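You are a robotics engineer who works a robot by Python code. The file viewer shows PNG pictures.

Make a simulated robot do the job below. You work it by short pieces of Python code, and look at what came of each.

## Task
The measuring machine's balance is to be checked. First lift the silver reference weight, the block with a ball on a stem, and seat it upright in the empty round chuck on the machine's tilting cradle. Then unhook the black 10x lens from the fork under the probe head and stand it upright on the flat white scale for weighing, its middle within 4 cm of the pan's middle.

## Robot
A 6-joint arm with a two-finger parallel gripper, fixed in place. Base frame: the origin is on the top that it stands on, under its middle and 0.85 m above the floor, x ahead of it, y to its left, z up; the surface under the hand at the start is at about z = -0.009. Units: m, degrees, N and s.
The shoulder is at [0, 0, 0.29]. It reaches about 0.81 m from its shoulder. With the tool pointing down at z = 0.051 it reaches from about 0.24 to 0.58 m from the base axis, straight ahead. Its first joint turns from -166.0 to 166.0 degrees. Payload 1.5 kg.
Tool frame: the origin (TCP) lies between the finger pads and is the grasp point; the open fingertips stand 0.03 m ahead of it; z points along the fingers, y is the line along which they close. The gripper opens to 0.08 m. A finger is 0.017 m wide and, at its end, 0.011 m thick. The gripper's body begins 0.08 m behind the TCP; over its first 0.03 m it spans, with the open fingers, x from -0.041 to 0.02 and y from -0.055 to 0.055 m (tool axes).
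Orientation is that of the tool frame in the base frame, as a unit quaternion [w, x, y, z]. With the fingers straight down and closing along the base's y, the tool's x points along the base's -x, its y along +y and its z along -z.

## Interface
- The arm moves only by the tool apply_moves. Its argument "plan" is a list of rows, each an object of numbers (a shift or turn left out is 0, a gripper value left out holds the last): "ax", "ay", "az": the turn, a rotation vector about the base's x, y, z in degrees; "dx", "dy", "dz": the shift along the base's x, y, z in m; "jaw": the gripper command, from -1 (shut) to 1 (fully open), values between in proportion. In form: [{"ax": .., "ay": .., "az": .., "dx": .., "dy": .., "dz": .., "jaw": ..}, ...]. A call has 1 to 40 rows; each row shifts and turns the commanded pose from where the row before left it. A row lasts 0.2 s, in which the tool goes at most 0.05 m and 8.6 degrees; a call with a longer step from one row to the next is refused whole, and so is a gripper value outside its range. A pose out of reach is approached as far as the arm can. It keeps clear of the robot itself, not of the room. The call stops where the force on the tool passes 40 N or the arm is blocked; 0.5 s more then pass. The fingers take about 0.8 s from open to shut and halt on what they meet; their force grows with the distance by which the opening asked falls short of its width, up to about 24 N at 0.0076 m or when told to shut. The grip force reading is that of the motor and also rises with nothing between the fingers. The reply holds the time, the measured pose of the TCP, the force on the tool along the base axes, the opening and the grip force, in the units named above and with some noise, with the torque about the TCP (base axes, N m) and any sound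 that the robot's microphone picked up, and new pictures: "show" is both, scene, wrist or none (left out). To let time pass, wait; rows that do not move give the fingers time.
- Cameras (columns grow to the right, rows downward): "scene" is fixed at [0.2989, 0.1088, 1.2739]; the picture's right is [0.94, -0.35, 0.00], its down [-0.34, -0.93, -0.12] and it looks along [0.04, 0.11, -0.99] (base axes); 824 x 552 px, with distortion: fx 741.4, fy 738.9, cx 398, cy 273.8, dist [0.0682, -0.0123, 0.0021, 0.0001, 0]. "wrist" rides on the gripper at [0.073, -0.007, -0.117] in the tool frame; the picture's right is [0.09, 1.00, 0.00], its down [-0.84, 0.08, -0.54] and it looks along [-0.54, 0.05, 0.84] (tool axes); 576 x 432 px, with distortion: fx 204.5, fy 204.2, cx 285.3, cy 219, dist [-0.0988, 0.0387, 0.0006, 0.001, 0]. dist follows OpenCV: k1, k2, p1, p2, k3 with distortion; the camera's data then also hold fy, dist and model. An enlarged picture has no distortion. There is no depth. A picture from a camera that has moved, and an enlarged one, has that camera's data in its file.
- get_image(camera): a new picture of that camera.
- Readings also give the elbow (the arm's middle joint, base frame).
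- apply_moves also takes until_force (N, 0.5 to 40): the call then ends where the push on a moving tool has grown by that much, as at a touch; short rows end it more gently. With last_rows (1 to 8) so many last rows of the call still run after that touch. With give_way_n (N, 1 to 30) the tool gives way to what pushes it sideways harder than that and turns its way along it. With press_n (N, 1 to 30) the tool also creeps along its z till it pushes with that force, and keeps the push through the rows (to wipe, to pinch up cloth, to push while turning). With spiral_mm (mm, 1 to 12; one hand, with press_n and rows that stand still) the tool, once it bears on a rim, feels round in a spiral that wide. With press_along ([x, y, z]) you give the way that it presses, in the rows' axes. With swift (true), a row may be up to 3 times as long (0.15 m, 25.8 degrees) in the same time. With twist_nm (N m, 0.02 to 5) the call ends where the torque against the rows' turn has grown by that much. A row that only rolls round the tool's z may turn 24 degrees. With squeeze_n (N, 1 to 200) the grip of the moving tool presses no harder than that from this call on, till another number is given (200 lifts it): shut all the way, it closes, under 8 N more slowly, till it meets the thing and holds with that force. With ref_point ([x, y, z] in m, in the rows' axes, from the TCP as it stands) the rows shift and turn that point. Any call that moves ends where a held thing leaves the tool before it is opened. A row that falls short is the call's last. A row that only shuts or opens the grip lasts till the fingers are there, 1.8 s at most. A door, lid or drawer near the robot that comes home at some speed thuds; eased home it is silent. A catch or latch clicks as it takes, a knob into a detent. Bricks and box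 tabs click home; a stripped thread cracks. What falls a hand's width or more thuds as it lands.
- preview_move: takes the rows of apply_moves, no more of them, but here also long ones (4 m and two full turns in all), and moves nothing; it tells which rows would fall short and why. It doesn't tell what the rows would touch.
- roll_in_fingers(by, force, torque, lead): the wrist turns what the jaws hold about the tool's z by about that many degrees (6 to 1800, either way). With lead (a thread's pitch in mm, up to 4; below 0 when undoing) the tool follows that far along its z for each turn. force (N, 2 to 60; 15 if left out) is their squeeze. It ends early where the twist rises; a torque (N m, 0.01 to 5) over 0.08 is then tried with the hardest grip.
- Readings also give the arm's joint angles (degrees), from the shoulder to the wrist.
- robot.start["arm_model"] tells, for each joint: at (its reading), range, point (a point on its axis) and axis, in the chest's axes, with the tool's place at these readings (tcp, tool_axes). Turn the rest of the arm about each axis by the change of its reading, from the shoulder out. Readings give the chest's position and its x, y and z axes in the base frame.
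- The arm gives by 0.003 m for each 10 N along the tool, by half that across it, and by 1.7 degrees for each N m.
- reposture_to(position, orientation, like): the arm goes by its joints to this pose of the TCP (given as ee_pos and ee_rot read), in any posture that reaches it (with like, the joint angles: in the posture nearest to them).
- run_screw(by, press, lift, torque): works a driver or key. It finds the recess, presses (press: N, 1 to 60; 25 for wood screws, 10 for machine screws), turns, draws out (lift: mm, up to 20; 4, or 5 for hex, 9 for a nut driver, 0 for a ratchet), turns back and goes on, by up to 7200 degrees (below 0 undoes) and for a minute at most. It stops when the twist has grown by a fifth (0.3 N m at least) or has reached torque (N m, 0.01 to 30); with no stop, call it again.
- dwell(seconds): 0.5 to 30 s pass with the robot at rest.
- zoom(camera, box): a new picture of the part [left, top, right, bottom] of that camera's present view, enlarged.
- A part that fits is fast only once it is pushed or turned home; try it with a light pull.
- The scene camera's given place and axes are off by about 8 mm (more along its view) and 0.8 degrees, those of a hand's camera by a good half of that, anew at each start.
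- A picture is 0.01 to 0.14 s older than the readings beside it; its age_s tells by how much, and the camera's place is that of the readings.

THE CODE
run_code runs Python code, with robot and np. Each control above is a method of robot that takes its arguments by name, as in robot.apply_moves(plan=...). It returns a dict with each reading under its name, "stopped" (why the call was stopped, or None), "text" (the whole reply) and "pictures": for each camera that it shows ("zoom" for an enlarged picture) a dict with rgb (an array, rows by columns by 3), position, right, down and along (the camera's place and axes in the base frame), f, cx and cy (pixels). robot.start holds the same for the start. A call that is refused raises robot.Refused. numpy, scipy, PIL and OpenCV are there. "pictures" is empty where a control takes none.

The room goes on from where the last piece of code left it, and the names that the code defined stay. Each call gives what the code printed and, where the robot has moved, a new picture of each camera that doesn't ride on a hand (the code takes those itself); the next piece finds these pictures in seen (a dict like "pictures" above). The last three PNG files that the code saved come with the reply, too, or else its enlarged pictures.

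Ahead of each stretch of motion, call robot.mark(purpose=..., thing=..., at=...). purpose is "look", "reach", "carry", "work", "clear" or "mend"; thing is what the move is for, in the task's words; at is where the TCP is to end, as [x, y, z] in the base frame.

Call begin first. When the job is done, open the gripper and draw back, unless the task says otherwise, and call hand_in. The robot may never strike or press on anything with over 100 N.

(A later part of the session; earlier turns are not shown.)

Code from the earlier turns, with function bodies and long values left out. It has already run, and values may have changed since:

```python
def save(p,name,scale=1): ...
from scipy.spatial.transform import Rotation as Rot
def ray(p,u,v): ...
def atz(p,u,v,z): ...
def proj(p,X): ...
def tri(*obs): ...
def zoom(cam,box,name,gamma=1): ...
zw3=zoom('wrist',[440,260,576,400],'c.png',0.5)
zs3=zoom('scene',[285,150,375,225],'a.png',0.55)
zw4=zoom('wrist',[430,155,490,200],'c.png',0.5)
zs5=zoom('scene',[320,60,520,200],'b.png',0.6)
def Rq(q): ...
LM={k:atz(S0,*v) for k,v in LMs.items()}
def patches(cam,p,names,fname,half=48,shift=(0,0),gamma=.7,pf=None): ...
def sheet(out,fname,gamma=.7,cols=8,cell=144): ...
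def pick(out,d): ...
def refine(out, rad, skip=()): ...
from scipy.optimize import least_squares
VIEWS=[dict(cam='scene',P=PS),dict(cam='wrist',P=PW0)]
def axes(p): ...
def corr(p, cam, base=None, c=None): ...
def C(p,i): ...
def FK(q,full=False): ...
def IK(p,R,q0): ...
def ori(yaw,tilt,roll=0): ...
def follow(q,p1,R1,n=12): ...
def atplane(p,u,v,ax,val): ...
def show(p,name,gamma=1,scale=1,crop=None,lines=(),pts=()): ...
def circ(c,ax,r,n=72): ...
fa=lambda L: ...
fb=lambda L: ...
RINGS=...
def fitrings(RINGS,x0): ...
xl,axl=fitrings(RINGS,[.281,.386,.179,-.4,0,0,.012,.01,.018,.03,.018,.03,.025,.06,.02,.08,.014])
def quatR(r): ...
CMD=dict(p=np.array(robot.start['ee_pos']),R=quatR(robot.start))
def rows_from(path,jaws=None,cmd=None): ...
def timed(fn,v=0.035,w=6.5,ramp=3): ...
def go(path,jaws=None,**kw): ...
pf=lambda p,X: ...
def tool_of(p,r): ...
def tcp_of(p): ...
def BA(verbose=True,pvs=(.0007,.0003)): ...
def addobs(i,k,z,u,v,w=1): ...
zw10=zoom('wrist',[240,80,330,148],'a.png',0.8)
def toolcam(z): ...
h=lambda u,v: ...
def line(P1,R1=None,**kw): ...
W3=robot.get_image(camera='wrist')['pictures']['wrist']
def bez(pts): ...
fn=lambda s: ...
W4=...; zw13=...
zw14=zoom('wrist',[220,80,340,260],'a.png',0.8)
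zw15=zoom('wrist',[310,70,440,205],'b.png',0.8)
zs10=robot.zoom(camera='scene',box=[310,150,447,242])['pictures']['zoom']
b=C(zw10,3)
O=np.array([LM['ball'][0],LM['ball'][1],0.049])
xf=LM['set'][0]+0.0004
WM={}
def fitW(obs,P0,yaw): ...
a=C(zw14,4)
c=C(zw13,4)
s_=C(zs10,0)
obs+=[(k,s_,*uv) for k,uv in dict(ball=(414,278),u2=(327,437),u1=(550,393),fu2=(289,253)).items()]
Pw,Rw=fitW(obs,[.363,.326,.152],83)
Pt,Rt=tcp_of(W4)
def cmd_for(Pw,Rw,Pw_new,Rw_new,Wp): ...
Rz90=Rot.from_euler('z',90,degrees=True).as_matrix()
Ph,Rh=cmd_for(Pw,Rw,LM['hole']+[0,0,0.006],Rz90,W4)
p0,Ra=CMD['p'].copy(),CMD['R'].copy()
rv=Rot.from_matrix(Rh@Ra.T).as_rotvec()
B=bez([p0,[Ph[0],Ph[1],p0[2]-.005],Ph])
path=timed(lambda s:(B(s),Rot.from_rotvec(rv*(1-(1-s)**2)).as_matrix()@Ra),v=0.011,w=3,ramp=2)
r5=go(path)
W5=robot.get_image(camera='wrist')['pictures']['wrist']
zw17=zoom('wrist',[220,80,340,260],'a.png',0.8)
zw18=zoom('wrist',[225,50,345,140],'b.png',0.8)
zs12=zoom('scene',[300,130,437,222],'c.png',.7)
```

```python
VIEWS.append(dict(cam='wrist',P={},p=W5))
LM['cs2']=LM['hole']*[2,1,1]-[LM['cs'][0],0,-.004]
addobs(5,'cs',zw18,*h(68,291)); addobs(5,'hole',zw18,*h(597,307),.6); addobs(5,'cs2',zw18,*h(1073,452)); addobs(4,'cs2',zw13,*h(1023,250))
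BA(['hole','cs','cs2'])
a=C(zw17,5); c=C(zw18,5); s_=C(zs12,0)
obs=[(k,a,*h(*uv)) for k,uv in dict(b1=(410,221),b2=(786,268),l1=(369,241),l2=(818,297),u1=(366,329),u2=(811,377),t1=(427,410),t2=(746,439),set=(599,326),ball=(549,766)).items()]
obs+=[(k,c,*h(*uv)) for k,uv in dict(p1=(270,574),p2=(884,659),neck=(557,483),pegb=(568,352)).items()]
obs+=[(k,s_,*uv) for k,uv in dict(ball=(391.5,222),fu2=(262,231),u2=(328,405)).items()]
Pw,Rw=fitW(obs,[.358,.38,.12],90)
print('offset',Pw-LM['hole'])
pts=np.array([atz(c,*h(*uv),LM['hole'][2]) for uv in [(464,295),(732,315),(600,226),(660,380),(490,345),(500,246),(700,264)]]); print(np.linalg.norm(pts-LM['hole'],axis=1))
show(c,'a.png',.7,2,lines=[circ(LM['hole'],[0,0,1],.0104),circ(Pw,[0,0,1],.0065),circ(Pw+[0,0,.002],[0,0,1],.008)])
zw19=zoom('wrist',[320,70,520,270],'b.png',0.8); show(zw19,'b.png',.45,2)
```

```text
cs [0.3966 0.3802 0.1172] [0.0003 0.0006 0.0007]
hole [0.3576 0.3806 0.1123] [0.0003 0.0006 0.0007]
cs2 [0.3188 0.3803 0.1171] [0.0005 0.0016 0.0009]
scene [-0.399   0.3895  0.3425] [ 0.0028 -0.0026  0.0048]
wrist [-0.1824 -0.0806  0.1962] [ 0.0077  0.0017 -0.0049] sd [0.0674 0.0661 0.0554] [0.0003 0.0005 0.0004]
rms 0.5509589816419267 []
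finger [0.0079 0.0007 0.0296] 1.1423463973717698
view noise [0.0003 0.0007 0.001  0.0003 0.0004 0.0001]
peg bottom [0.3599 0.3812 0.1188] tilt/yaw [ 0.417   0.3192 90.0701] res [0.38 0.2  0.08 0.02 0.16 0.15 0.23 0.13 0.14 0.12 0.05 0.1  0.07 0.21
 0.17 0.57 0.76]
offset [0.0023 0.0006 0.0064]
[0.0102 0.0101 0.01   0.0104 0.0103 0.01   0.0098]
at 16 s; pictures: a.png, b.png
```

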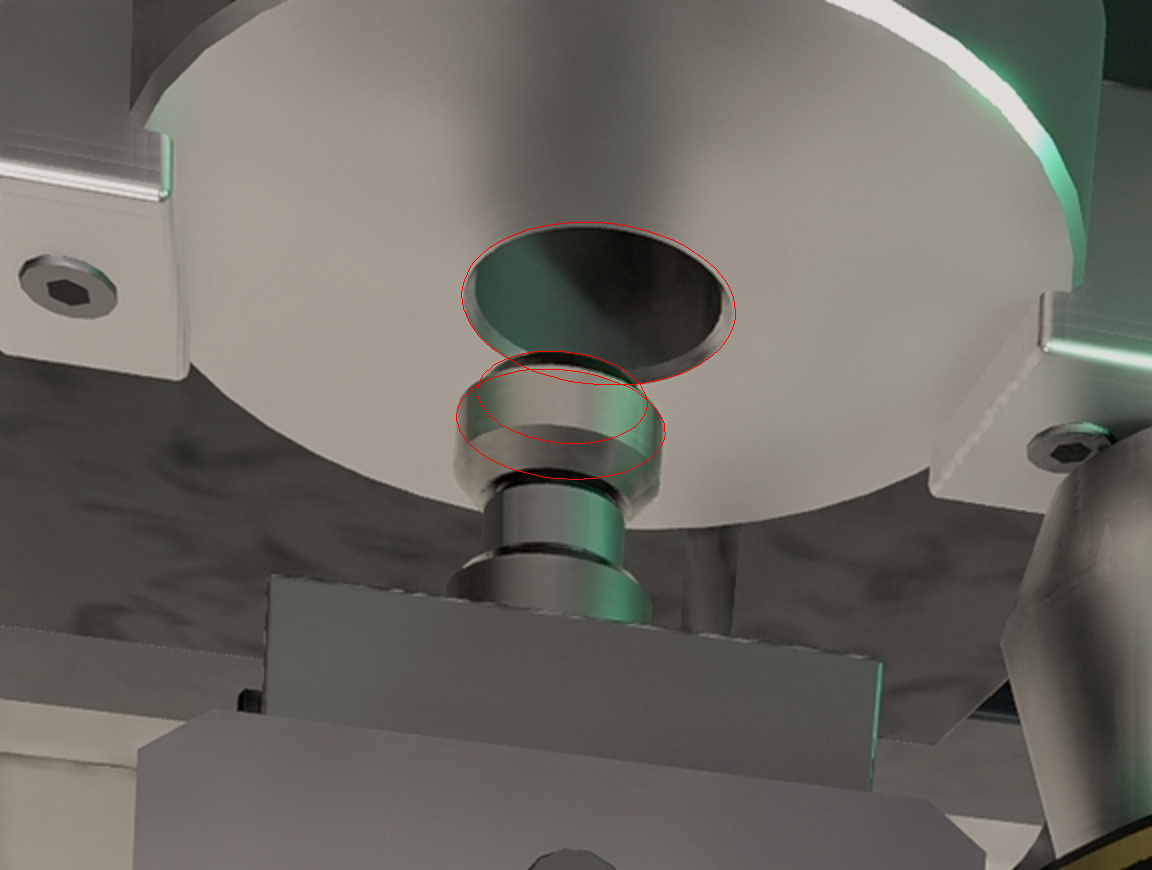

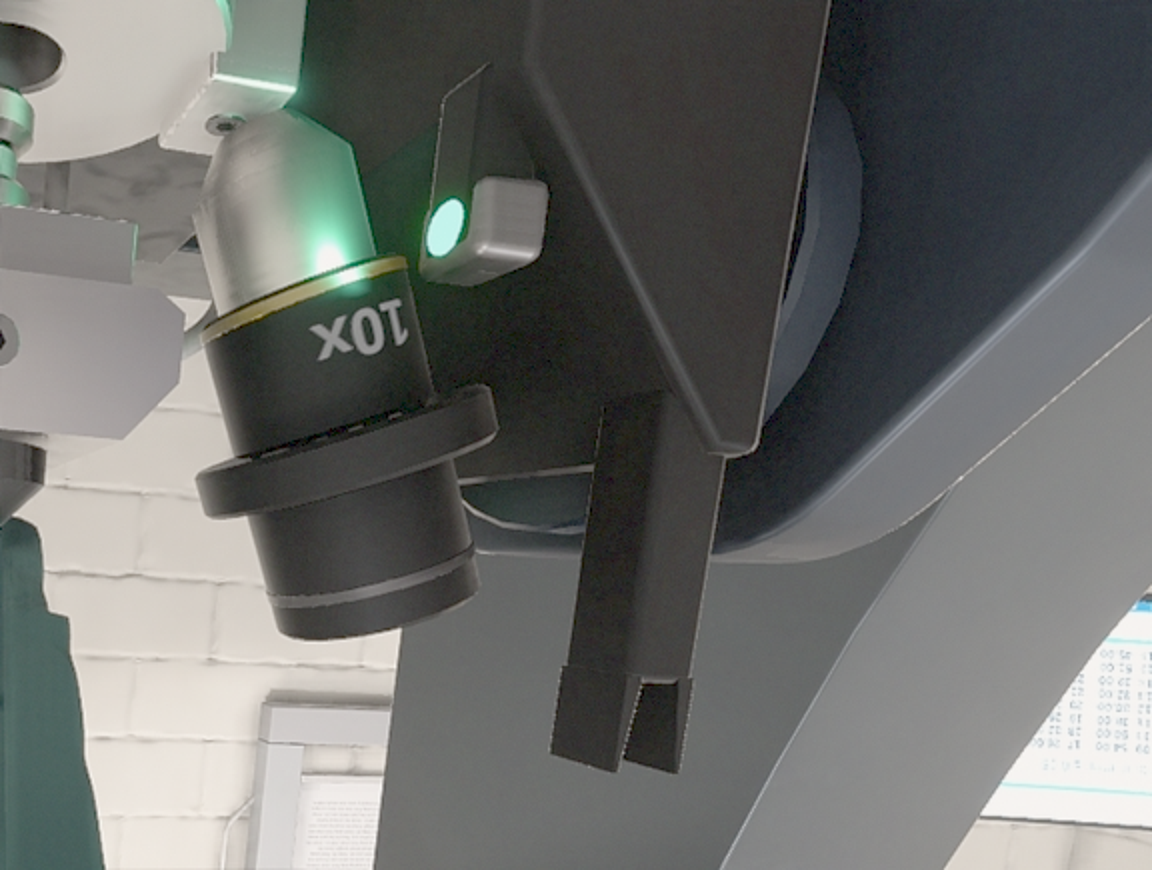

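```python
p0=CMD['p'].copy(); R_=CMD['R']; d=np.array([-.0024,-.0006,0])
path=[(p0+d*f+[0,0,-z],R_) for f,z in [(.6,.001),(1,.0025),(1,.0045),(1,.007),(1,.0095),(1,.0125),(1,.016),(1,.0195),(1,.023),(1,.026),(1,.028),(1,.0295),(1,.031),(1,.032),(1,.033)]]
robot.mark(purpose='carry',thing='silver reference weight',at=[float(x) for x in path[-1][0]])
r6=go(path,until_force=6)
W6=robot.get_image(camera='wrist')['pictures']['wrist']; print(tcp_of(W6)[0],tcp_of(W6)[0]-tcp_of(W5)[0])
zw20=zoom('wrist',[220,80,340,260],'a.png',0.8); show(zw20,'a.png',.7,2)
```

```text
t: 19.6
ee_pos: [0.3576, 0.3783, 0.1779]
ee_rot: [-0.344, 0.635, -0.565, -0.399]
ft_force: [-0.5, -0.4, -3.6]
wrist_torque: [-0.02, 0.0, 0.02]
opening: 0.0074
grasp_force: 24.3
joint angles: [-24.9, 44.5, 0.0, 98.8, -74.3, -69.3, 61.6]
elbow: [0.2109, 0.0993, 0.481]
joints allow a turn about the tool's z of: [110.0, -230.0]
chest position: [-0.0006, -0.0003, 0.2903]
chest axes: [[1.0, 0.0, 0.0], [0.0, 1.0, -0.0001], [0.0, 0.0001, 1.0]]
stopped in row 14: the force on the tool changed by as much as was asked; the commanded pose now lies on the row's line, as far along as the tool got
cmd [0.3565 0.3783 0.1734] rot err [-0.0759  0.2906 -0.1848]
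[0.3566 0.377  0.1774] [-0.0041 -0.0003 -0.0277]
at 20 s; pictures: scene, a.png
```

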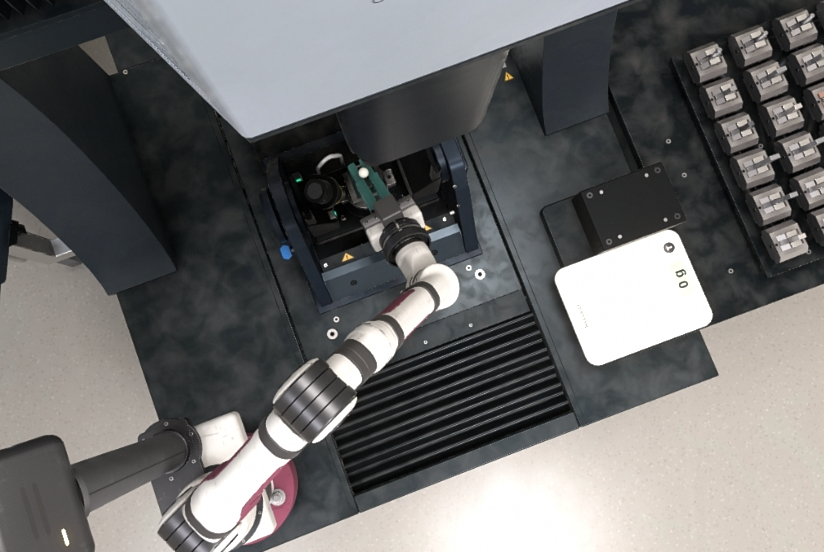

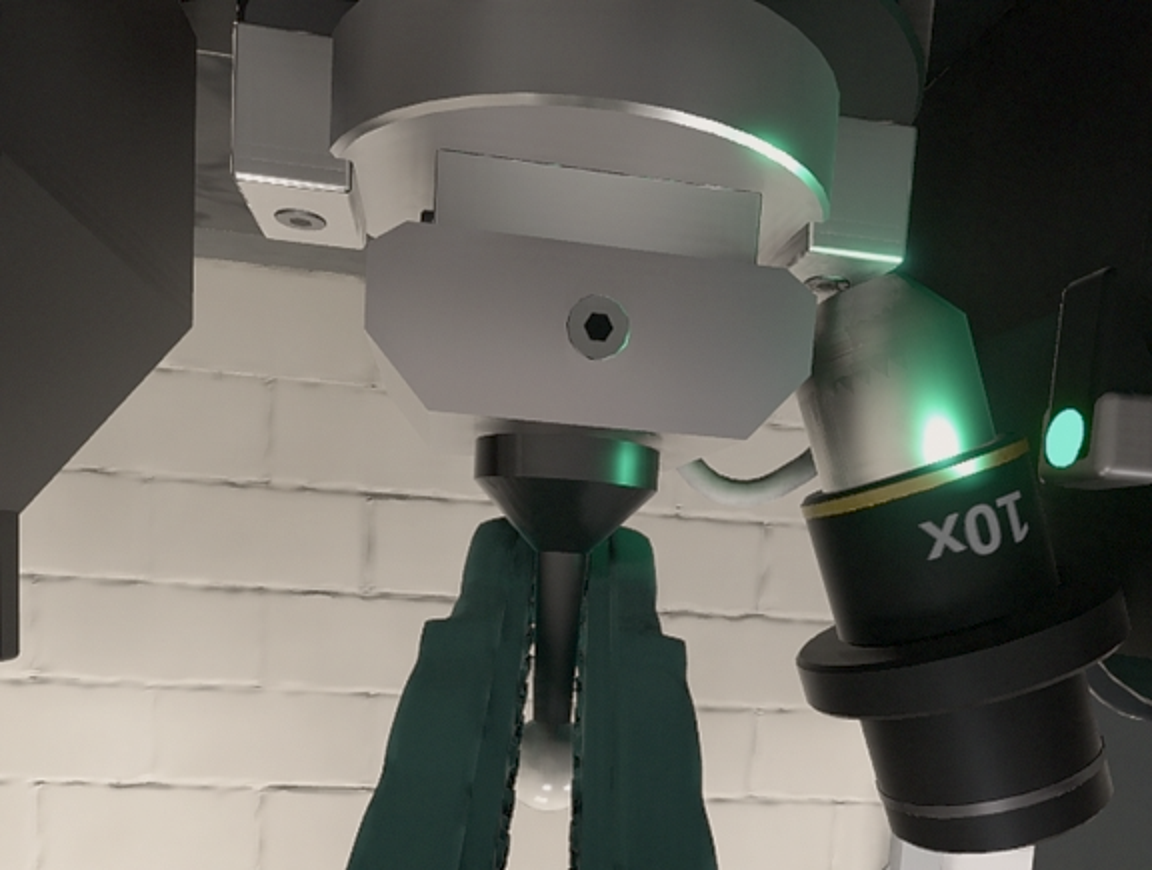

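```python
zw21=zoom('wrist',[225,70,345,160],'a.png',0.8); c=corr(zw21,'wrist')
Hh=LM['hole']
show(c,'a.png',.8,2)
zw22=robot.zoom(camera='wrist',box=[190,30,390,180])['pictures']['zoom']; c=corr(zw22,'wrist')
show(c,'b.png',.7,2,lines=[circ(Hh,[0,0,1],.0352),circ(Hh-[0,0,.021],[0,0,1],.036)])
c=C(zs3,0); show(c,'c.png',.6,3,crop=(560,160,800,360),lines=[circ(Hh,[0,0,1],.0102),circ(Hh-[0,0,.021],[0,0,1],.0092)])
```

```text
at 20 s; pictures: a.png, b.png, c.png
```

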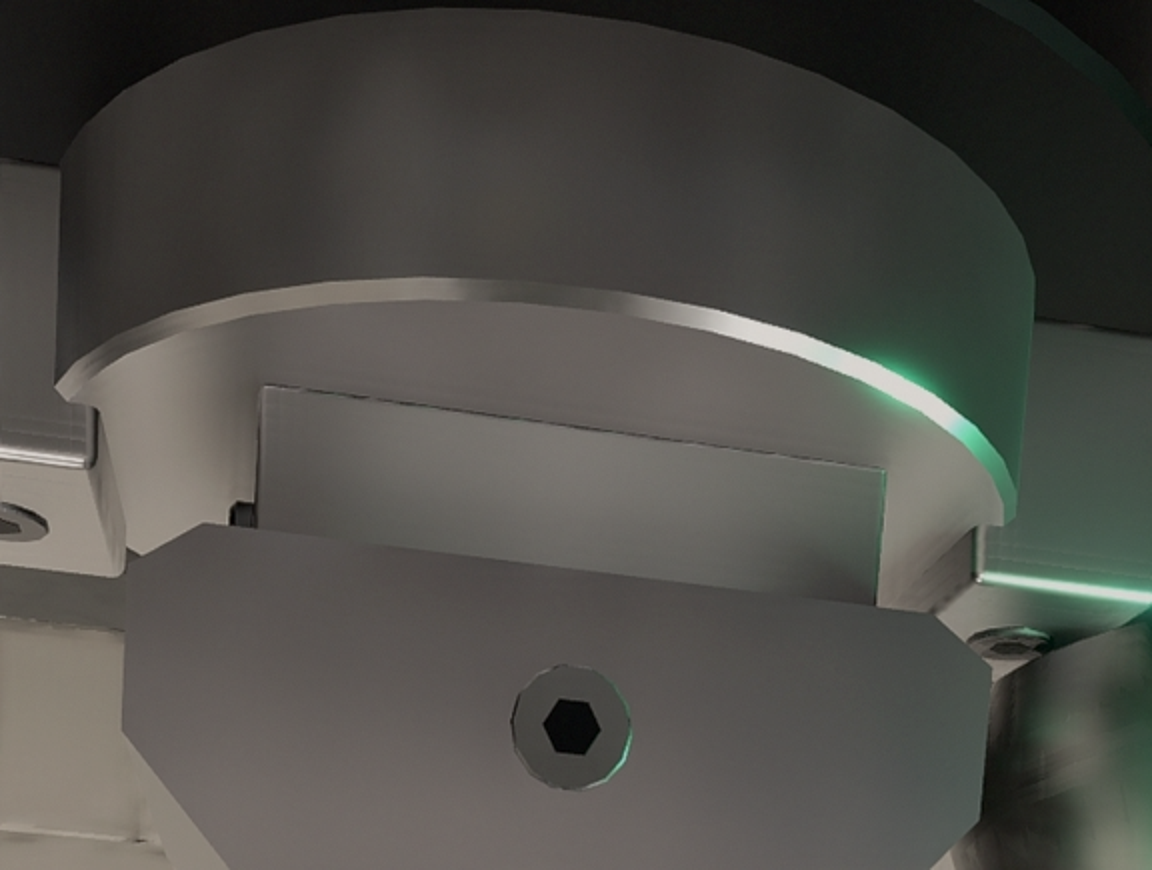

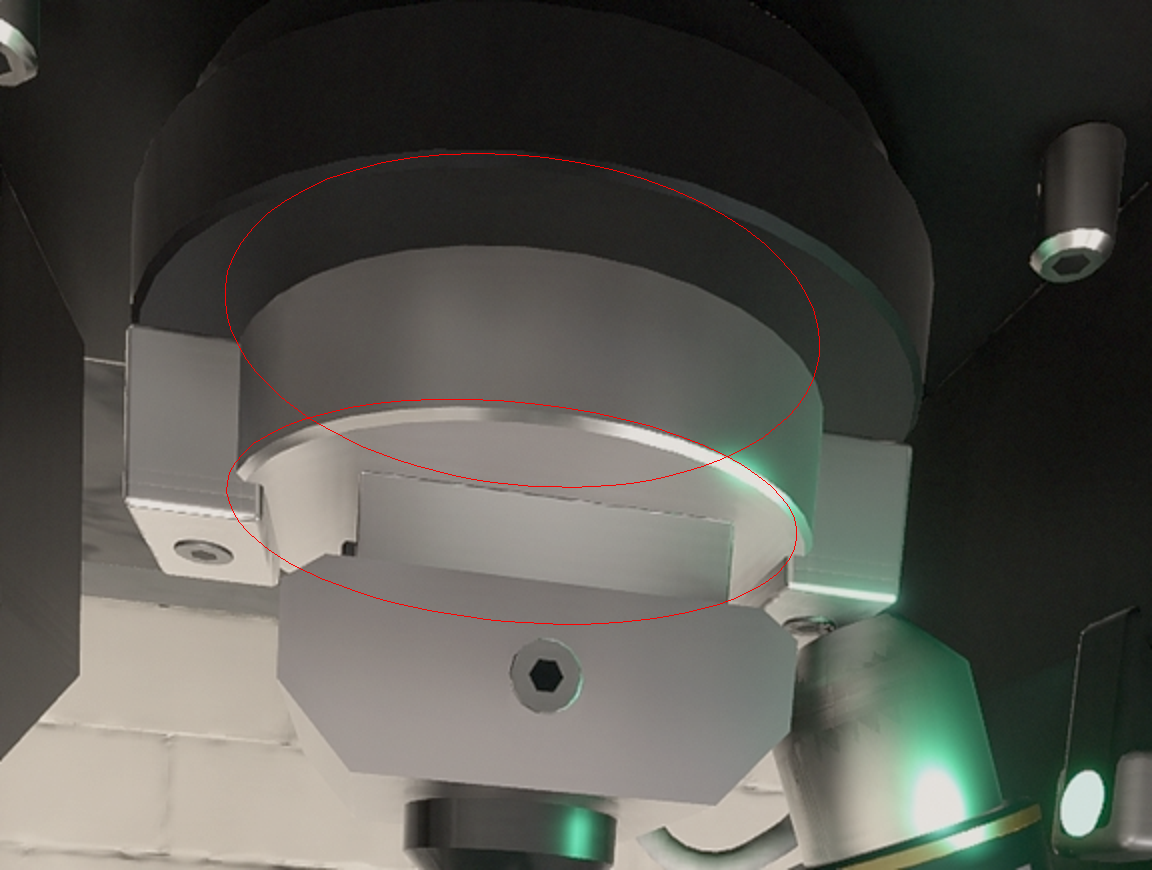

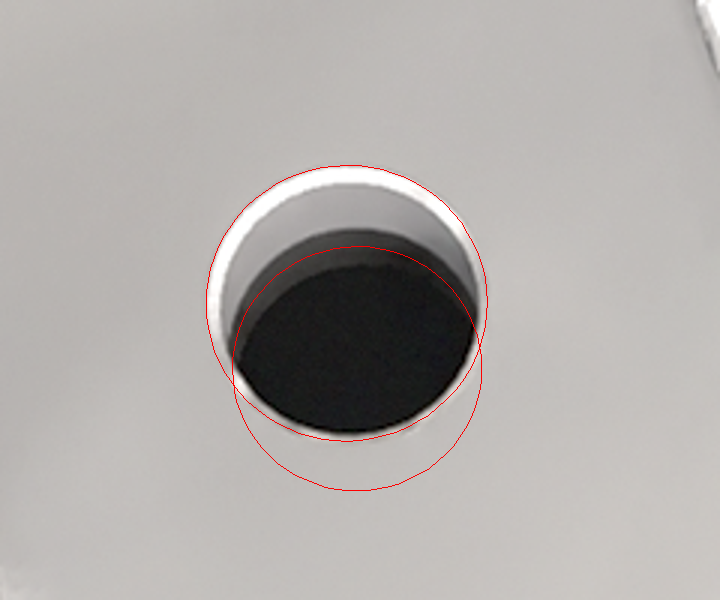

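```python
robot.mark(purpose='work',thing='silver reference weight',at=[0.3565,0.3783,0.175])
r7=robot.apply_moves(plan=[dict(dz=-0.0007)]*4+[dict(dz=0)]*3); print(r7['text'])
W7=robot.get_image(camera='wrist')['pictures']['wrist']; print(tcp_of(W7)[0],FK(r7['joint angles'])[0],FK(r6['joint angles'])[0],FK(r5['joint angles'])[0])
zw23=zoom('wrist',[190,30,390,180],'a.png'); show(zw23,'a.png',.7,2)
zw24=zoom('wrist',[320,90,520,290],'b.png',0.8); show(zw24,'b.png',.45,2)
```

```text
t: 21.1
ee_pos: [0.3569, 0.3771, 0.1762]
ee_rot: [-0.345, 0.635, -0.564, -0.4]
ft_force: [-2.3, 1.1, 6.0]
mean force: [-2.09, 0.29, 6.46]
wrist_torque: [0.0, 0.04, 0.04]
opening: 0.0073
grasp_force: 24.0
joint angles: [-24.8, 44.6, 0.0, 98.9, -74.2, -69.5, 61.4]
elbow: [0.2107, 0.0967, 0.481]
joints allow a turn about the tool's z of: [110.0, -230.0]
chest position: [-0.0006, -0.0003, 0.2903]
chest axes: [[1.0, 0.0, 0.0001], [0.0, 1.0, 0.0001], [-0.0001, -0.0001, 1.0]]
[0.3581 0.3769 0.1766] [0.3569 0.3774 0.1759] [0.3572 0.3781 0.1767] [0.3603 0.3771 0.2066]
at 21 s; pictures: scene, a.png, b.png
```

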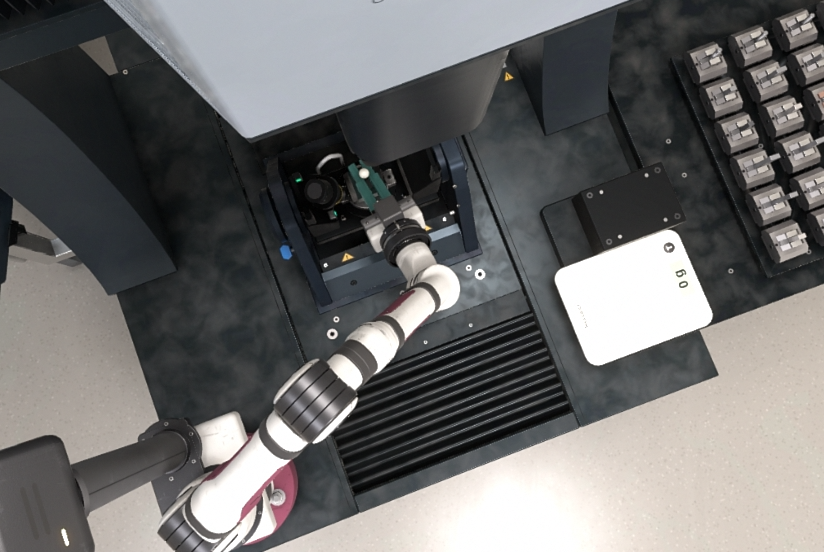

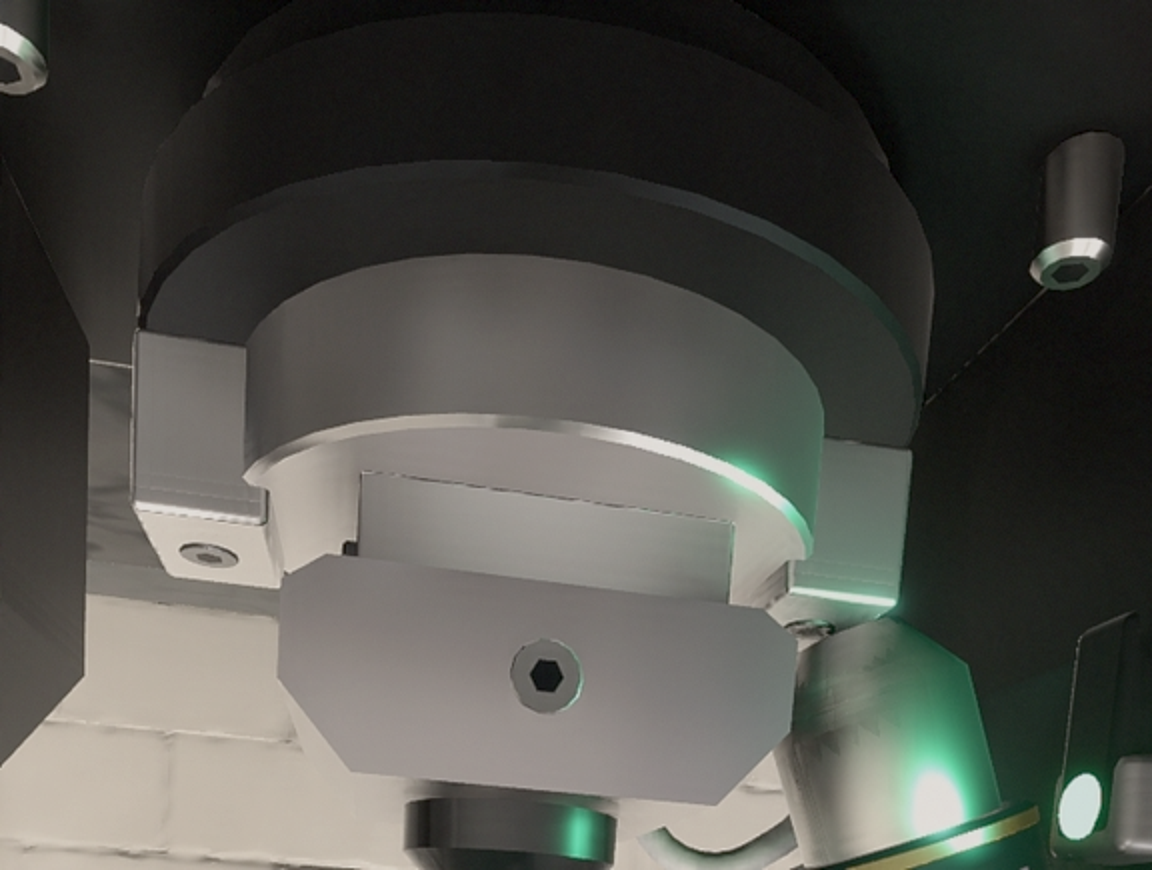

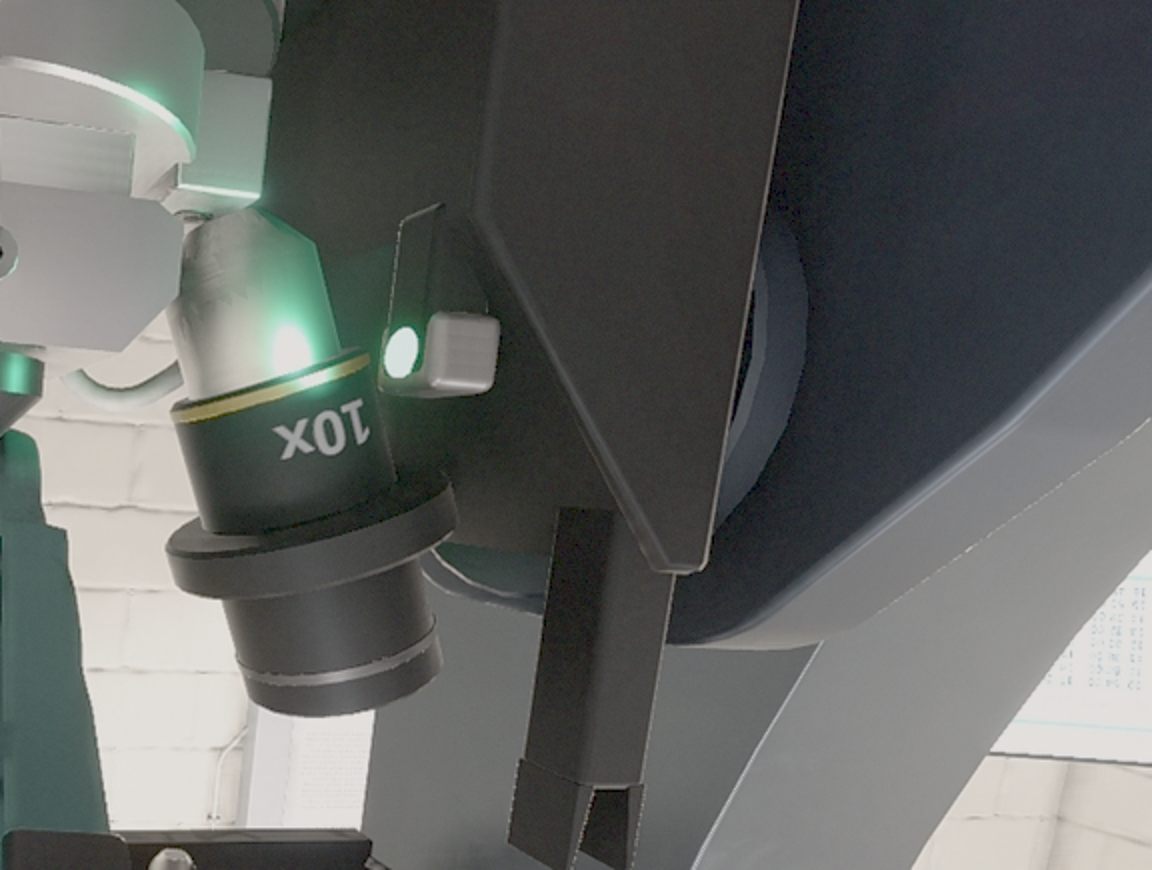

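```python
VIEWS.append(dict(cam='wrist',P={},p=W7))
LM['led2']=np.array([.298,.35,.14]); LM['Ui']=np.array([.265,.35,.22]); LM['Un']=np.array([.265,.338,.22]); LM['Uo']=np.array([.253,.338,.205]); LM['wn']=np.array([.25,.33,.17])
addobs(6,'cs',zw23,*h(209,556)); addobs(6,'k1',zw23,*h(1069,271))
addobs(4,'led2',zw15,*h(517,207),.5); addobs(5,'led2',zw19,*h(446,228),.5); addobs(6,'led2',zw24,*h(401,352),.5)
addobs(4,'Ui',zw15,*h(666,828),.5); addobs(5,'Ui',zw19,*h(550,753),.5); addobs(6,'Ui',zw24,*h(507,841),.5); addobs(0,'Ui',zs3,322/2+99.75,603/2+129.75,.5)
addobs(4,'Un',zw15,*h(718,831),.5); addobs(5,'Un',zw19,*h(617,772),.5)
addobs(4,'Uo',zw15,*h(820,723),.5); addobs(5,'Uo',zw19,*h(694,679),.5); addobs(6,'Uo',zw24,*h(644,785),.5)
BA(['hole','cs','led','led2','Ui','Un','Uo','ball','T'],pvs=(.002,.0008))
a=C(zs3,0); b=C(zw4,1)
for k in RINGS: RINGS[k]=[((a if o[0]['f']==a['f'] else b),o[1],o[2]) for o in RINGS[k]]
xl,axl=fitrings(RINGS,xl)
for n,u,v in [('ledtop f+x',(165,52),(995,286)),('ledtop f-x',(80,80),(1043,208)),('ledtop n+x',(195,135),(930,275)),('U out far',(215,643),(778,212)),('U near +x',(360,750),(522,258)),('wall far corner',(22,125),(997,118)),('silver',(665,610),(185,352))]:
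    print(n,tri(fa([u])[0],fb([v])[0]))
c4,c5,c6=C(zw15,4),C(zw19,5),C(zw24,6)
print('wall near out',tri((c4,*h(890,452)),(c5,*h(755,453)),(c6,*h(705,570))))
print('wall near in',tri((c4,*h(830,450)),(c5,*h(718,454)),(c6,*h(660,570))))
print('post base far +x',tri((c4,*h(731,402)),(c5,*h(604,406)),(c6,*h(559,507))))
print('post top far +x',tri((c4,*h(683,722)),(c5,*h(564,666)),(c6,*h(521,760))))
print('post top near +x',tri((c4,*h(728,716)),(c5,*h(628,676)),(c6,*h(582,783))))
print('slope base near',tri((c5,*h(527,65)),(c6,*h(478,215))))
LT=xl[:3]
PROF=[(0,.0175),(.001,.0183),(.0255,.018),(.0265,.0257),(.036,.0257),(.036,.0178),(.060,.0178),(.060,.0127),(.080,.0127),(.0905,.0075)]
L=[circ(LT-axl*s,axl,r) for s,r in PROF]
show(c4,'a.png',.5,2,lines=L); show(C(zw17,5),'b.png',.5,2,lines=L); show(c6,'c.png',.5,2,lines=L)
```

```text
T [0.7928 0.1208 0.0501] [0.0012 0.001  0.0011]
cs [0.3966 0.3807 0.117 ] [0.0005 0.0009 0.0008]
led [0.2624 0.4095 0.1776] [0.0006 0.0009 0.001 ]
hole [0.3576 0.381  0.1122] [0.0005 0.0009 0.0008]
ball [0.689  0.0657 0.1532] [0.0009 0.0007 0.0008]
led2 [0.2966 0.3496 0.142 ] [0.0008 0.0013 0.0008]
Ui [0.2642 0.3527 0.2192] [0.0006 0.0008 0.0007]
Un [0.2636 0.341  0.2192] [0.0011 0.0014 0.0007]
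Uo [0.2529 0.3406 0.2046] [0.001  0.0011 0.0007]
scene [-0.3761  0.389   0.3249] [ 0.0024 -0.0026  0.0036]
wrist [-0.1746 -0.0975  0.1865] [ 0.0078  0.0016 -0.0051] sd [0.1087 0.1058 0.0861] [0.0004 0.0006 0.0006]
rms 0.4709933409070635 []
finger [0.008  0.0008 0.03  ] 1.0685267399224498
view noise [0.0009 0.0012 0.0012 0.0004 0.0008 0.0003]
top [0.2799 0.3803 0.1993] axis [-0.3807  0.0009  0.9247] tilt 22.37839655966927 rms mm 0.20424640923719725
glass [0.    0.012] [0.2799 0.3803 0.1993]
groove [0.0072 0.0185] [0.2826 0.3803 0.1926]
neckbase [0.0252 0.0178] [0.2895 0.3802 0.1759]
ringtop [0.027  0.0257] [0.2902 0.3802 0.1743]
yellow [0.059  0.0177] [0.3024 0.3802 0.1448]
nose [0.0799 0.0127] [0.3103 0.3802 0.1254]
ledtop f+x (array([0.2674, 0.4199, 0.1855]), [0.0, 0.0])
ledtop f-x (array([0.258 , 0.4206, 0.1844]), [0.0002, 0.0002])
ledtop n+x (array([0.267 , 0.4107, 0.1856]), [0.0003, 0.0003])
U out far (array([0.2529, 0.3522, 0.2207]), [0.0, 0.0])
U near +x (array([0.263 , 0.3398, 0.2069]), [0.001, 0.001])
wall far corner (array([0.2505, 0.4219, 0.1709]), [0.0001, 0.0001])
silver (array([0.295 , 0.3557, 0.1478]), [0.0, 0.0])
wall near out (array([0.2501, 0.3394, 0.171 ]), [0.0003, 0.0, 0.0003])
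wall near in (array([0.2578, 0.3389, 0.1716]), [0.0003, 0.0006, 0.0005])
post base far +x (array([0.2645, 0.3516, 0.1632]), [0.0004, 0.0005, 0.0002])
post top far +x (array([0.2645, 0.352 , 0.2047]), [0.0001, 0.0002, 0.0001])
post top near +x (array([0.2646, 0.3405, 0.2044]), [0.0003, 0.0001, 0.0004])
slope base near (array([0.2946, 0.3398, 0.125 ]), [0.0001, 0.0001])
at 21 s; pictures: a.png, b.png, c.png
```

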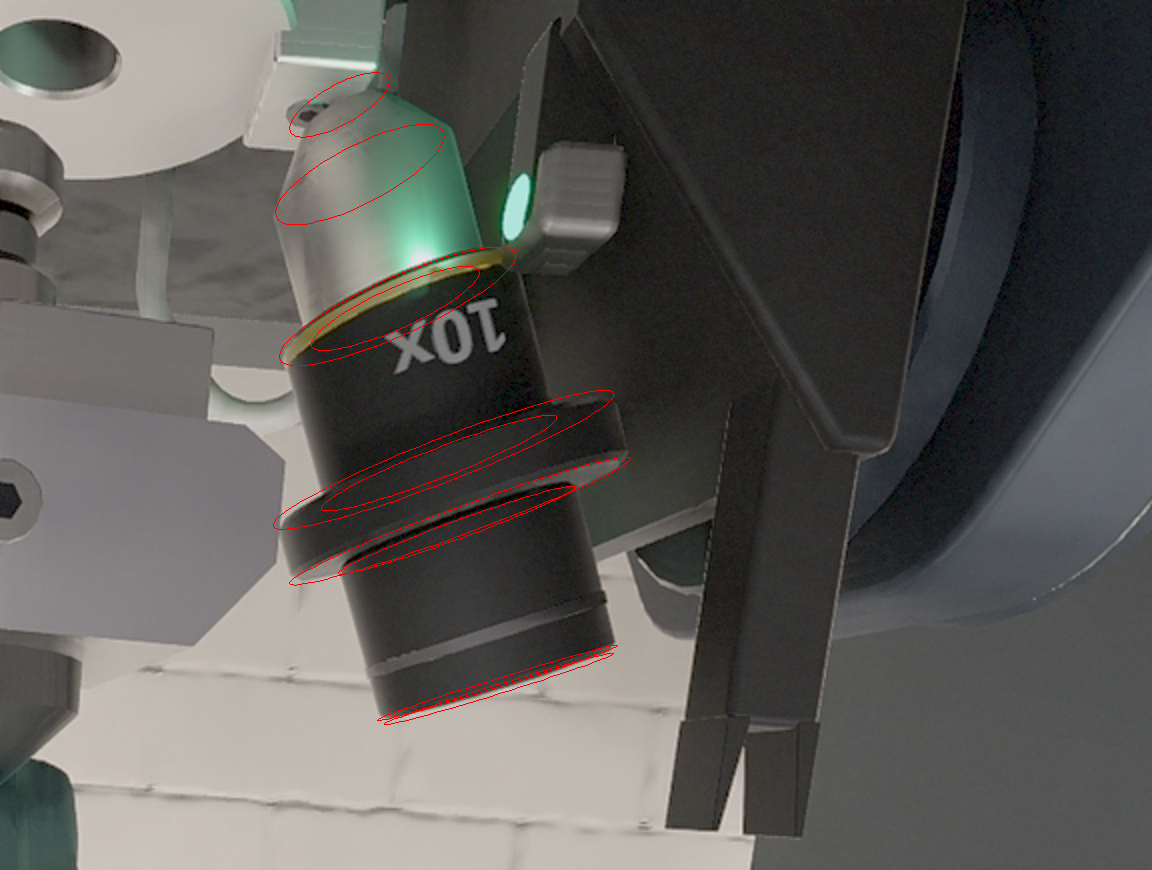

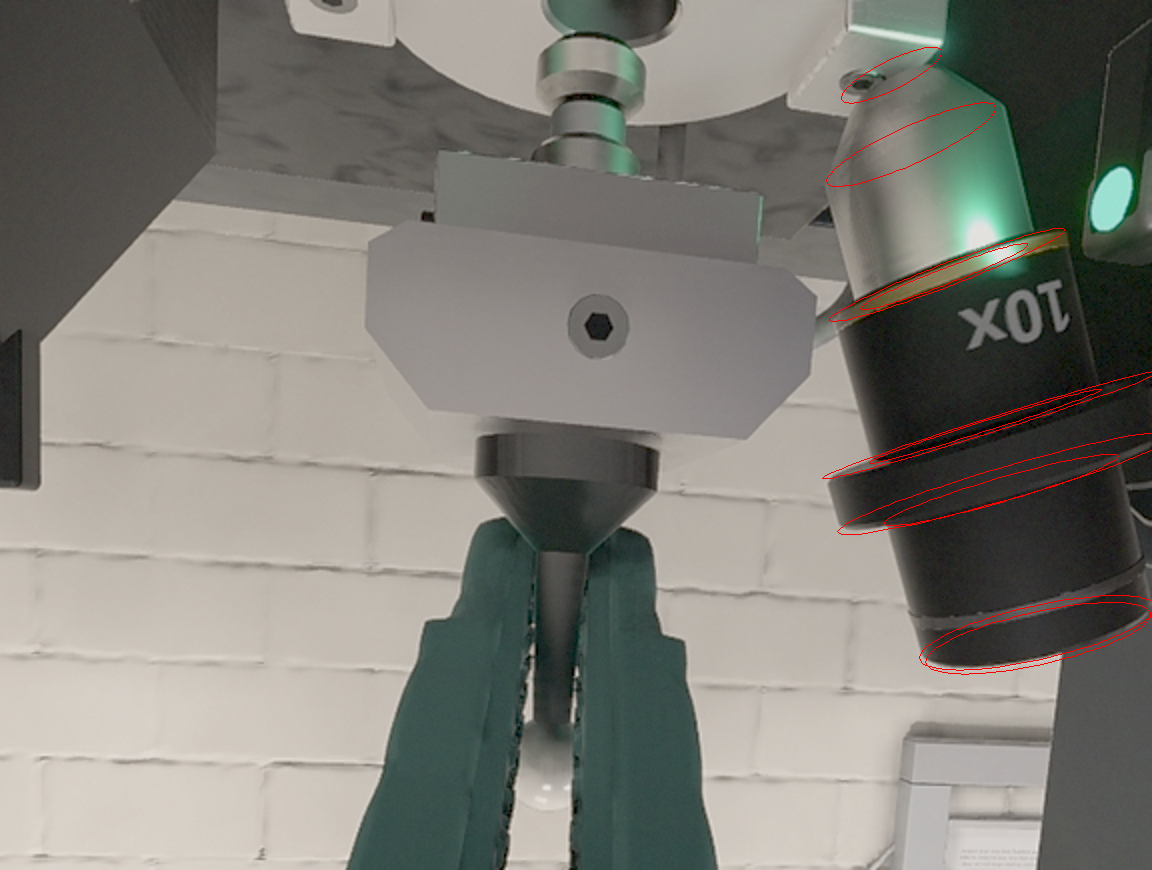

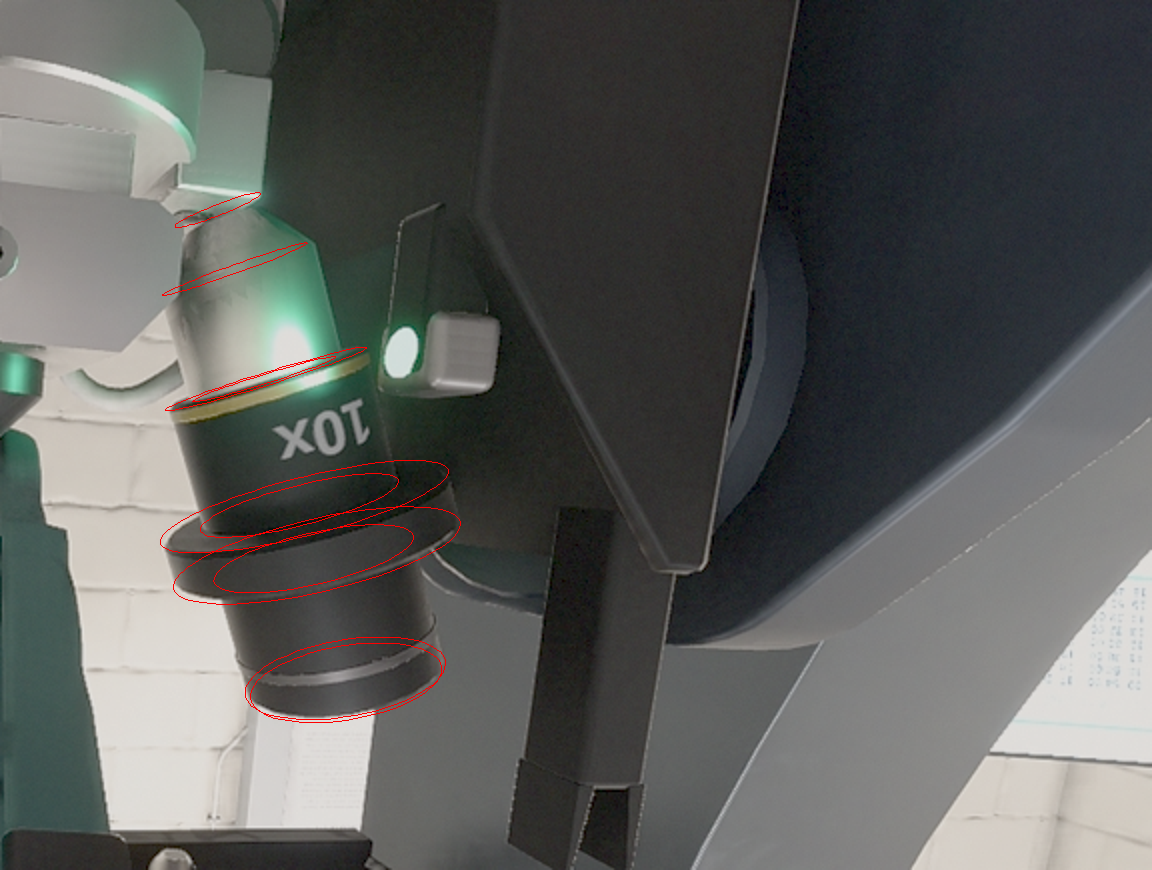

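```python
print('frame top',[atplane(c6,*h(*uv),1,.381) for uv in [(700,645),(790,650),(540,610)]])
print('head',tri((C(zs5,0),203,415),(C(zw3,1),430,130)), [atplane(C(zw3,1),*uv,1,.33) for uv in [(298,178),(370,120),(495,85)]])
def sdbox(P,lo,hi):
    d=np.maximum(np.array(lo)-P,P-np.array(hi)); return np.linalg.norm(np.maximum(d,0),axis=1)+np.minimum(d.max(1),0)
def obst(P,lens=True):
    Pm=P.copy(); Pm[:,0]=0.3576-np.abs(P[:,0]-0.3576); o={}
    o['U']=sdbox(Pm,[.2529,.340,.1],[.2646,.3527,.220]); o['led']=sdbox(Pm,[.257,.410,.1],[.2675,.421,.186])
    n=np.array([.046,0,.037]);n/=np.linalg.norm(n)
    o['wall']=np.maximum(sdbox(Pm,[.25,.339,.05],[.295,.422,.1715]),(Pm-[.258,0,.1715])@n)
    rr=np.hypot(P[:,1]-.381,P[:,2]-.14)
    o['disc']=np.maximum(sdbox(Pm,[.235,.3,.05],[.25,.45,.2]),rr-.042)
    o['frame']=sdbox(Pm,[.19,.32,.0],[.237,.44,.192])
    o['frame2']=sdbox(Pm,[.19,.23,.0],[.237,.44,.14])
    o['led2']=sdbox(P,[.284,.342,.1],[.298,.357,.149])
    o['block']=sdbox(P,[.329,.357,.0],[.386,.405,.145]); o['cone']=sdbox(P,[.343,.366,.1],[.372,.396,.158]); o['ball']=sdbox(P,[.349,.373,.1],[.366,.389,.201])
    o['head']=sdbox(P,[.335,.315,.425],[.58,.55,.9]); o['gantry']=sdbox(P,[.2,.26,.56],[.65,.6,1])
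    o['column']=sdbox(P,[-.2,.37,0],[.06,.6,.6]); o['floor']=P[:,2]-.05
    return o
def boxpts(lo,hi,st):
    g=[np.linspace(l,u,max(2,int(np.ceil((u-l)/st))+1)) for l,u in zip(lo,hi)]; P=np.stack(np.meshgrid(*g,indexing='ij'),-1).reshape(-1,3)
    return P[(np.isclose(P,lo)|np.isclose(P,hi)).any(1)]
def gpts(o):
    f=np.vstack([boxpts([-.0085,o/2,-.003],[.0085,o/2+.011,.03],.003),boxpts([-.0095,o/2,-.08],[.0085,o/2+.017,-.003],.005)])
    return np.vstack([f,f*[1,-1,1],boxpts([-.041,-.055,-.125],[.02,.055,-.075],.012),boxpts([-.04,-.04,-.26],[.04,.04,-.125],.02),boxpts([.02,-.03,-.145],[.095,.03,-.10],.012)])
GP=gpts(.045)
Rl=Rot.from_euler('y',-22.1,degrees=True).as_matrix(); axl=Rl[:,2]
def grasp(phi,th,s,d):
    R=Rl@ori(phi,th); return LT-axl*s-R[:,2]*(0.03-d),R
def clear(P,R,G=None):
    o=obst(P+(GP if G is None else G)@R.T); k=min(o,key=lambda k:o[k].min()); return round(float(o[k].min()),4),k
def contact(th,s,d):
    t=np.radians(th); ss=np.linspace(.001,.025,49); ok=(np.abs((ss-s)*np.sin(t))<=.008)&((ss-s)*np.cos(t)<=d-.001)
    return ok.sum()*.0005, s+d*np.cos(t)+.0085*np.sin(t)
for phi in range(-20,200,10):
    best=[]
    for th in (40,50,60,70,80,90):
        for s in (.004,.007,.010,.013):
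            for d in (.008,.012):
                cl,low=contact(th,s,d)
                if cl<.013 or low>.024: continue
                best.append((*clear(*grasp(phi,th,s,d)),th,s,d,round(cl,4)))
    best.sort(reverse=True); print(phi,best[:3])
```

```text
frame top [array([0.1981, 0.381 , 0.1901]), array([0.175 , 0.381 , 0.1905]), array([0.2376, 0.381 , 0.1841])]
head (array([0.3519, 0.3176, 0.4653]), [0.0032, 0.0032]) [array([0.4235, 0.33  , 0.4451]), array([0.376 , 0.33  , 0.4448]), array([0.3315, 0.33  , 0.4597])]
-20 [(-0.0428, 'column', 40, 0.007, 0.012, np.float64(0.0185)), (-0.044, 'column', 40, 0.004, 0.012, np.float64(0.0155)), (-0.045, 'column', 90, 0.013, 0.012, np.float64(0.016))]
-10 [(-0.0389, 'column', 40, 0.007, 0.012, np.float64(0.0185)), (-0.04, 'column', 40, 0.004, 0.012, np.float64(0.0155)), (-0.0413, 'column', 40, 0.01, 0.008, np.float64(0.0185))]
0 [(-0.0419, 'column', 40, 0.007, 0.012, np.float64(0.0185)), (-0.043, 'column', 40, 0.004, 0.012, np.float64(0.0155)), (-0.0443, 'column', 40, 0.01, 0.008, np.float64(0.0185))]
10 [(-0.0126, 'frame', 70, 0.007, 0.008, np.float64(0.015)), (-0.013, 'column', 70, 0.007, 0.012, np.float64(0.015)), (-0.0144, 'column', 60, 0.01, 0.012, np.float64(0.0185))]
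20 [(-0.0037, 'U', 50, 0.007, 0.012, np.float64(0.0165)), (-0.0041, 'U', 50, 0.004, 0.008, np.float64(0.0135)), (-0.0042, 'U', 50, 0.007, 0.008, np.float64(0.0165))]
30 [(-0.0044, 'U', 50, 0.01, 0.008, np.float64(0.0195)), (-0.0044, 'U', 40, 0.004, 0.012, np.float64(0.0155)), (-0.0046, 'U', 50, 0.004, 0.012, np.float64(0.0135))]
40 [(-0.0014, 'U', 40, 0.007, 0.012, np.float64(0.0185)), (-0.0017, 'U', 40, 0.01, 0.008, np.float64(0.0185)), (-0.0018, 'U', 40, 0.007, 0.008, np.float64(0.0155))]
50 [(-0.0006, 'led', 40, 0.004, 0.012, np.float64(0.0155)), (-0.0011, 'frame', 40, 0.007, 0.008, np.float64(0.0155)), (-0.0016, 'frame', 40, 0.007, 0.012, np.float64(0.0185))]
60 [(-0.0005, 'frame', 40, 0.004, 0.012, np.float64(0.0155)), (-0.0018, 'frame', 40, 0.007, 0.008, np.float64(0.0155)), (-0.0022, 'frame', 40, 0.007, 0.012, np.float64(0.0185))]
70 [(-0.0006, 'wall', 40, 0.004, 0.012, np.float64(0.0155)), (-0.0015, 'wall', 40, 0.007, 0.008, np.float64(0.0155)), (-0.0015, 'frame', 40, 0.007, 0.012, np.float64(0.0185))]
80 [(-0.0009, 'frame', 50, 0.004, 0.008, np.float64(0.0135)), (-0.0013, 'wall', 50, 0.004, 0.012, np.float64(0.0135)), (-0.0018, 'wall', 40, 0.004, 0.012, np.float64(0.0155))]
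90 [(-0.0017, 'wall', 50, 0.004, 0.012, np.float64(0.0135)), (-0.0018, 'U', 50, 0.004, 0.008, np.float64(0.0135)), (-0.0021, 'wall', 40, 0.007, 0.008, np.float64(0.0155))]
100 [(-0.004, 'U', 90, 0.01, 0.012, np.float64(0.016)), (-0.0042, 'U', 80, 0.007, 0.008, np.float64(0.0145)), (-0.0043, 'U', 80, 0.007, 0.012, np.float64(0.0145))]
110 [(-0.0043, 'U', 40, 0.007, 0.008, np.float64(0.0155)), (-0.0046, 'U', 40, 0.007, 0.012, np.float64(0.0185)), (-0.0047, 'U', 90, 0.013, 0.008, np.float64(0.016))]
120 [(-0.003, 'U', 90, 0.01, 0.012, np.float64(0.016)), (-0.003, 'U', 90, 0.01, 0.008, np.float64(0.016)), (-0.0031, 'U', 80, 0.013, 0.008, np.float64(0.0165))]
130 [(-0.0008, 'U', 80, 0.013, 0.008, np.float64(0.0165)), (-0.0012, 'wall', 90, 0.013, 0.008, np.float64(0.016)), (-0.0014, 'U', 70, 0.013, 0.008, np.float64(0.0175))]
140 [(0.0, 'U', 80, 0.013, 0.008, np.float64(0.0165)), (-0.0001, 'U', 90, 0.013, 0.008, np.float64(0.016)), (-0.0003, 'wall', 90, 0.01, 0.012, np.float64(0.016))]
150 [(0.0004, 'U', 80, 0.013, 0.012, np.float64(0.0165)), (0.0003, 'U', 80, 0.013, 0.008, np.float64(0.0165)), (0.0001, 'U', 90, 0.01, 0.012, np.float64(0.016))]
160 [(-0.0008, 'U', 80, 0.013, 0.012, np.float64(0.0165)), (-0.001, 'U', 70, 0.01, 0.012, np.float64(0.0175)), (-0.001, 'U', 70, 0.007, 0.012, np.float64(0.015))]
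170 [(0.0005, 'U', 70, 0.007, 0.008, np.float64(0.015)), (-0.0007, 'U', 70, 0.01, 0.012, np.float64(0.0175)), (-0.0007, 'U', 70, 0.01, 0.008, np.float64(0.0175))]
180 [(0.0001, 'U', 70, 0.007, 0.012, np.float64(0.015)), (-0.0008, 'U', 70, 0.007, 0.008, np.float64(0.015)), (-0.001, 'U', 70, 0.01, 0.012, np.float64(0.0175))]
190 [(0.0024, 'led', 70, 0.007, 0.008, np.float64(0.015)), (0.0018, 'led', 80, 0.007, 0.008, np.float64(0.0145)), (0.0014, 'led', 70, 0.01, 0.008, np.float64(0.0175))]
at 21 s; pictures: none, as the robot has not moved
```

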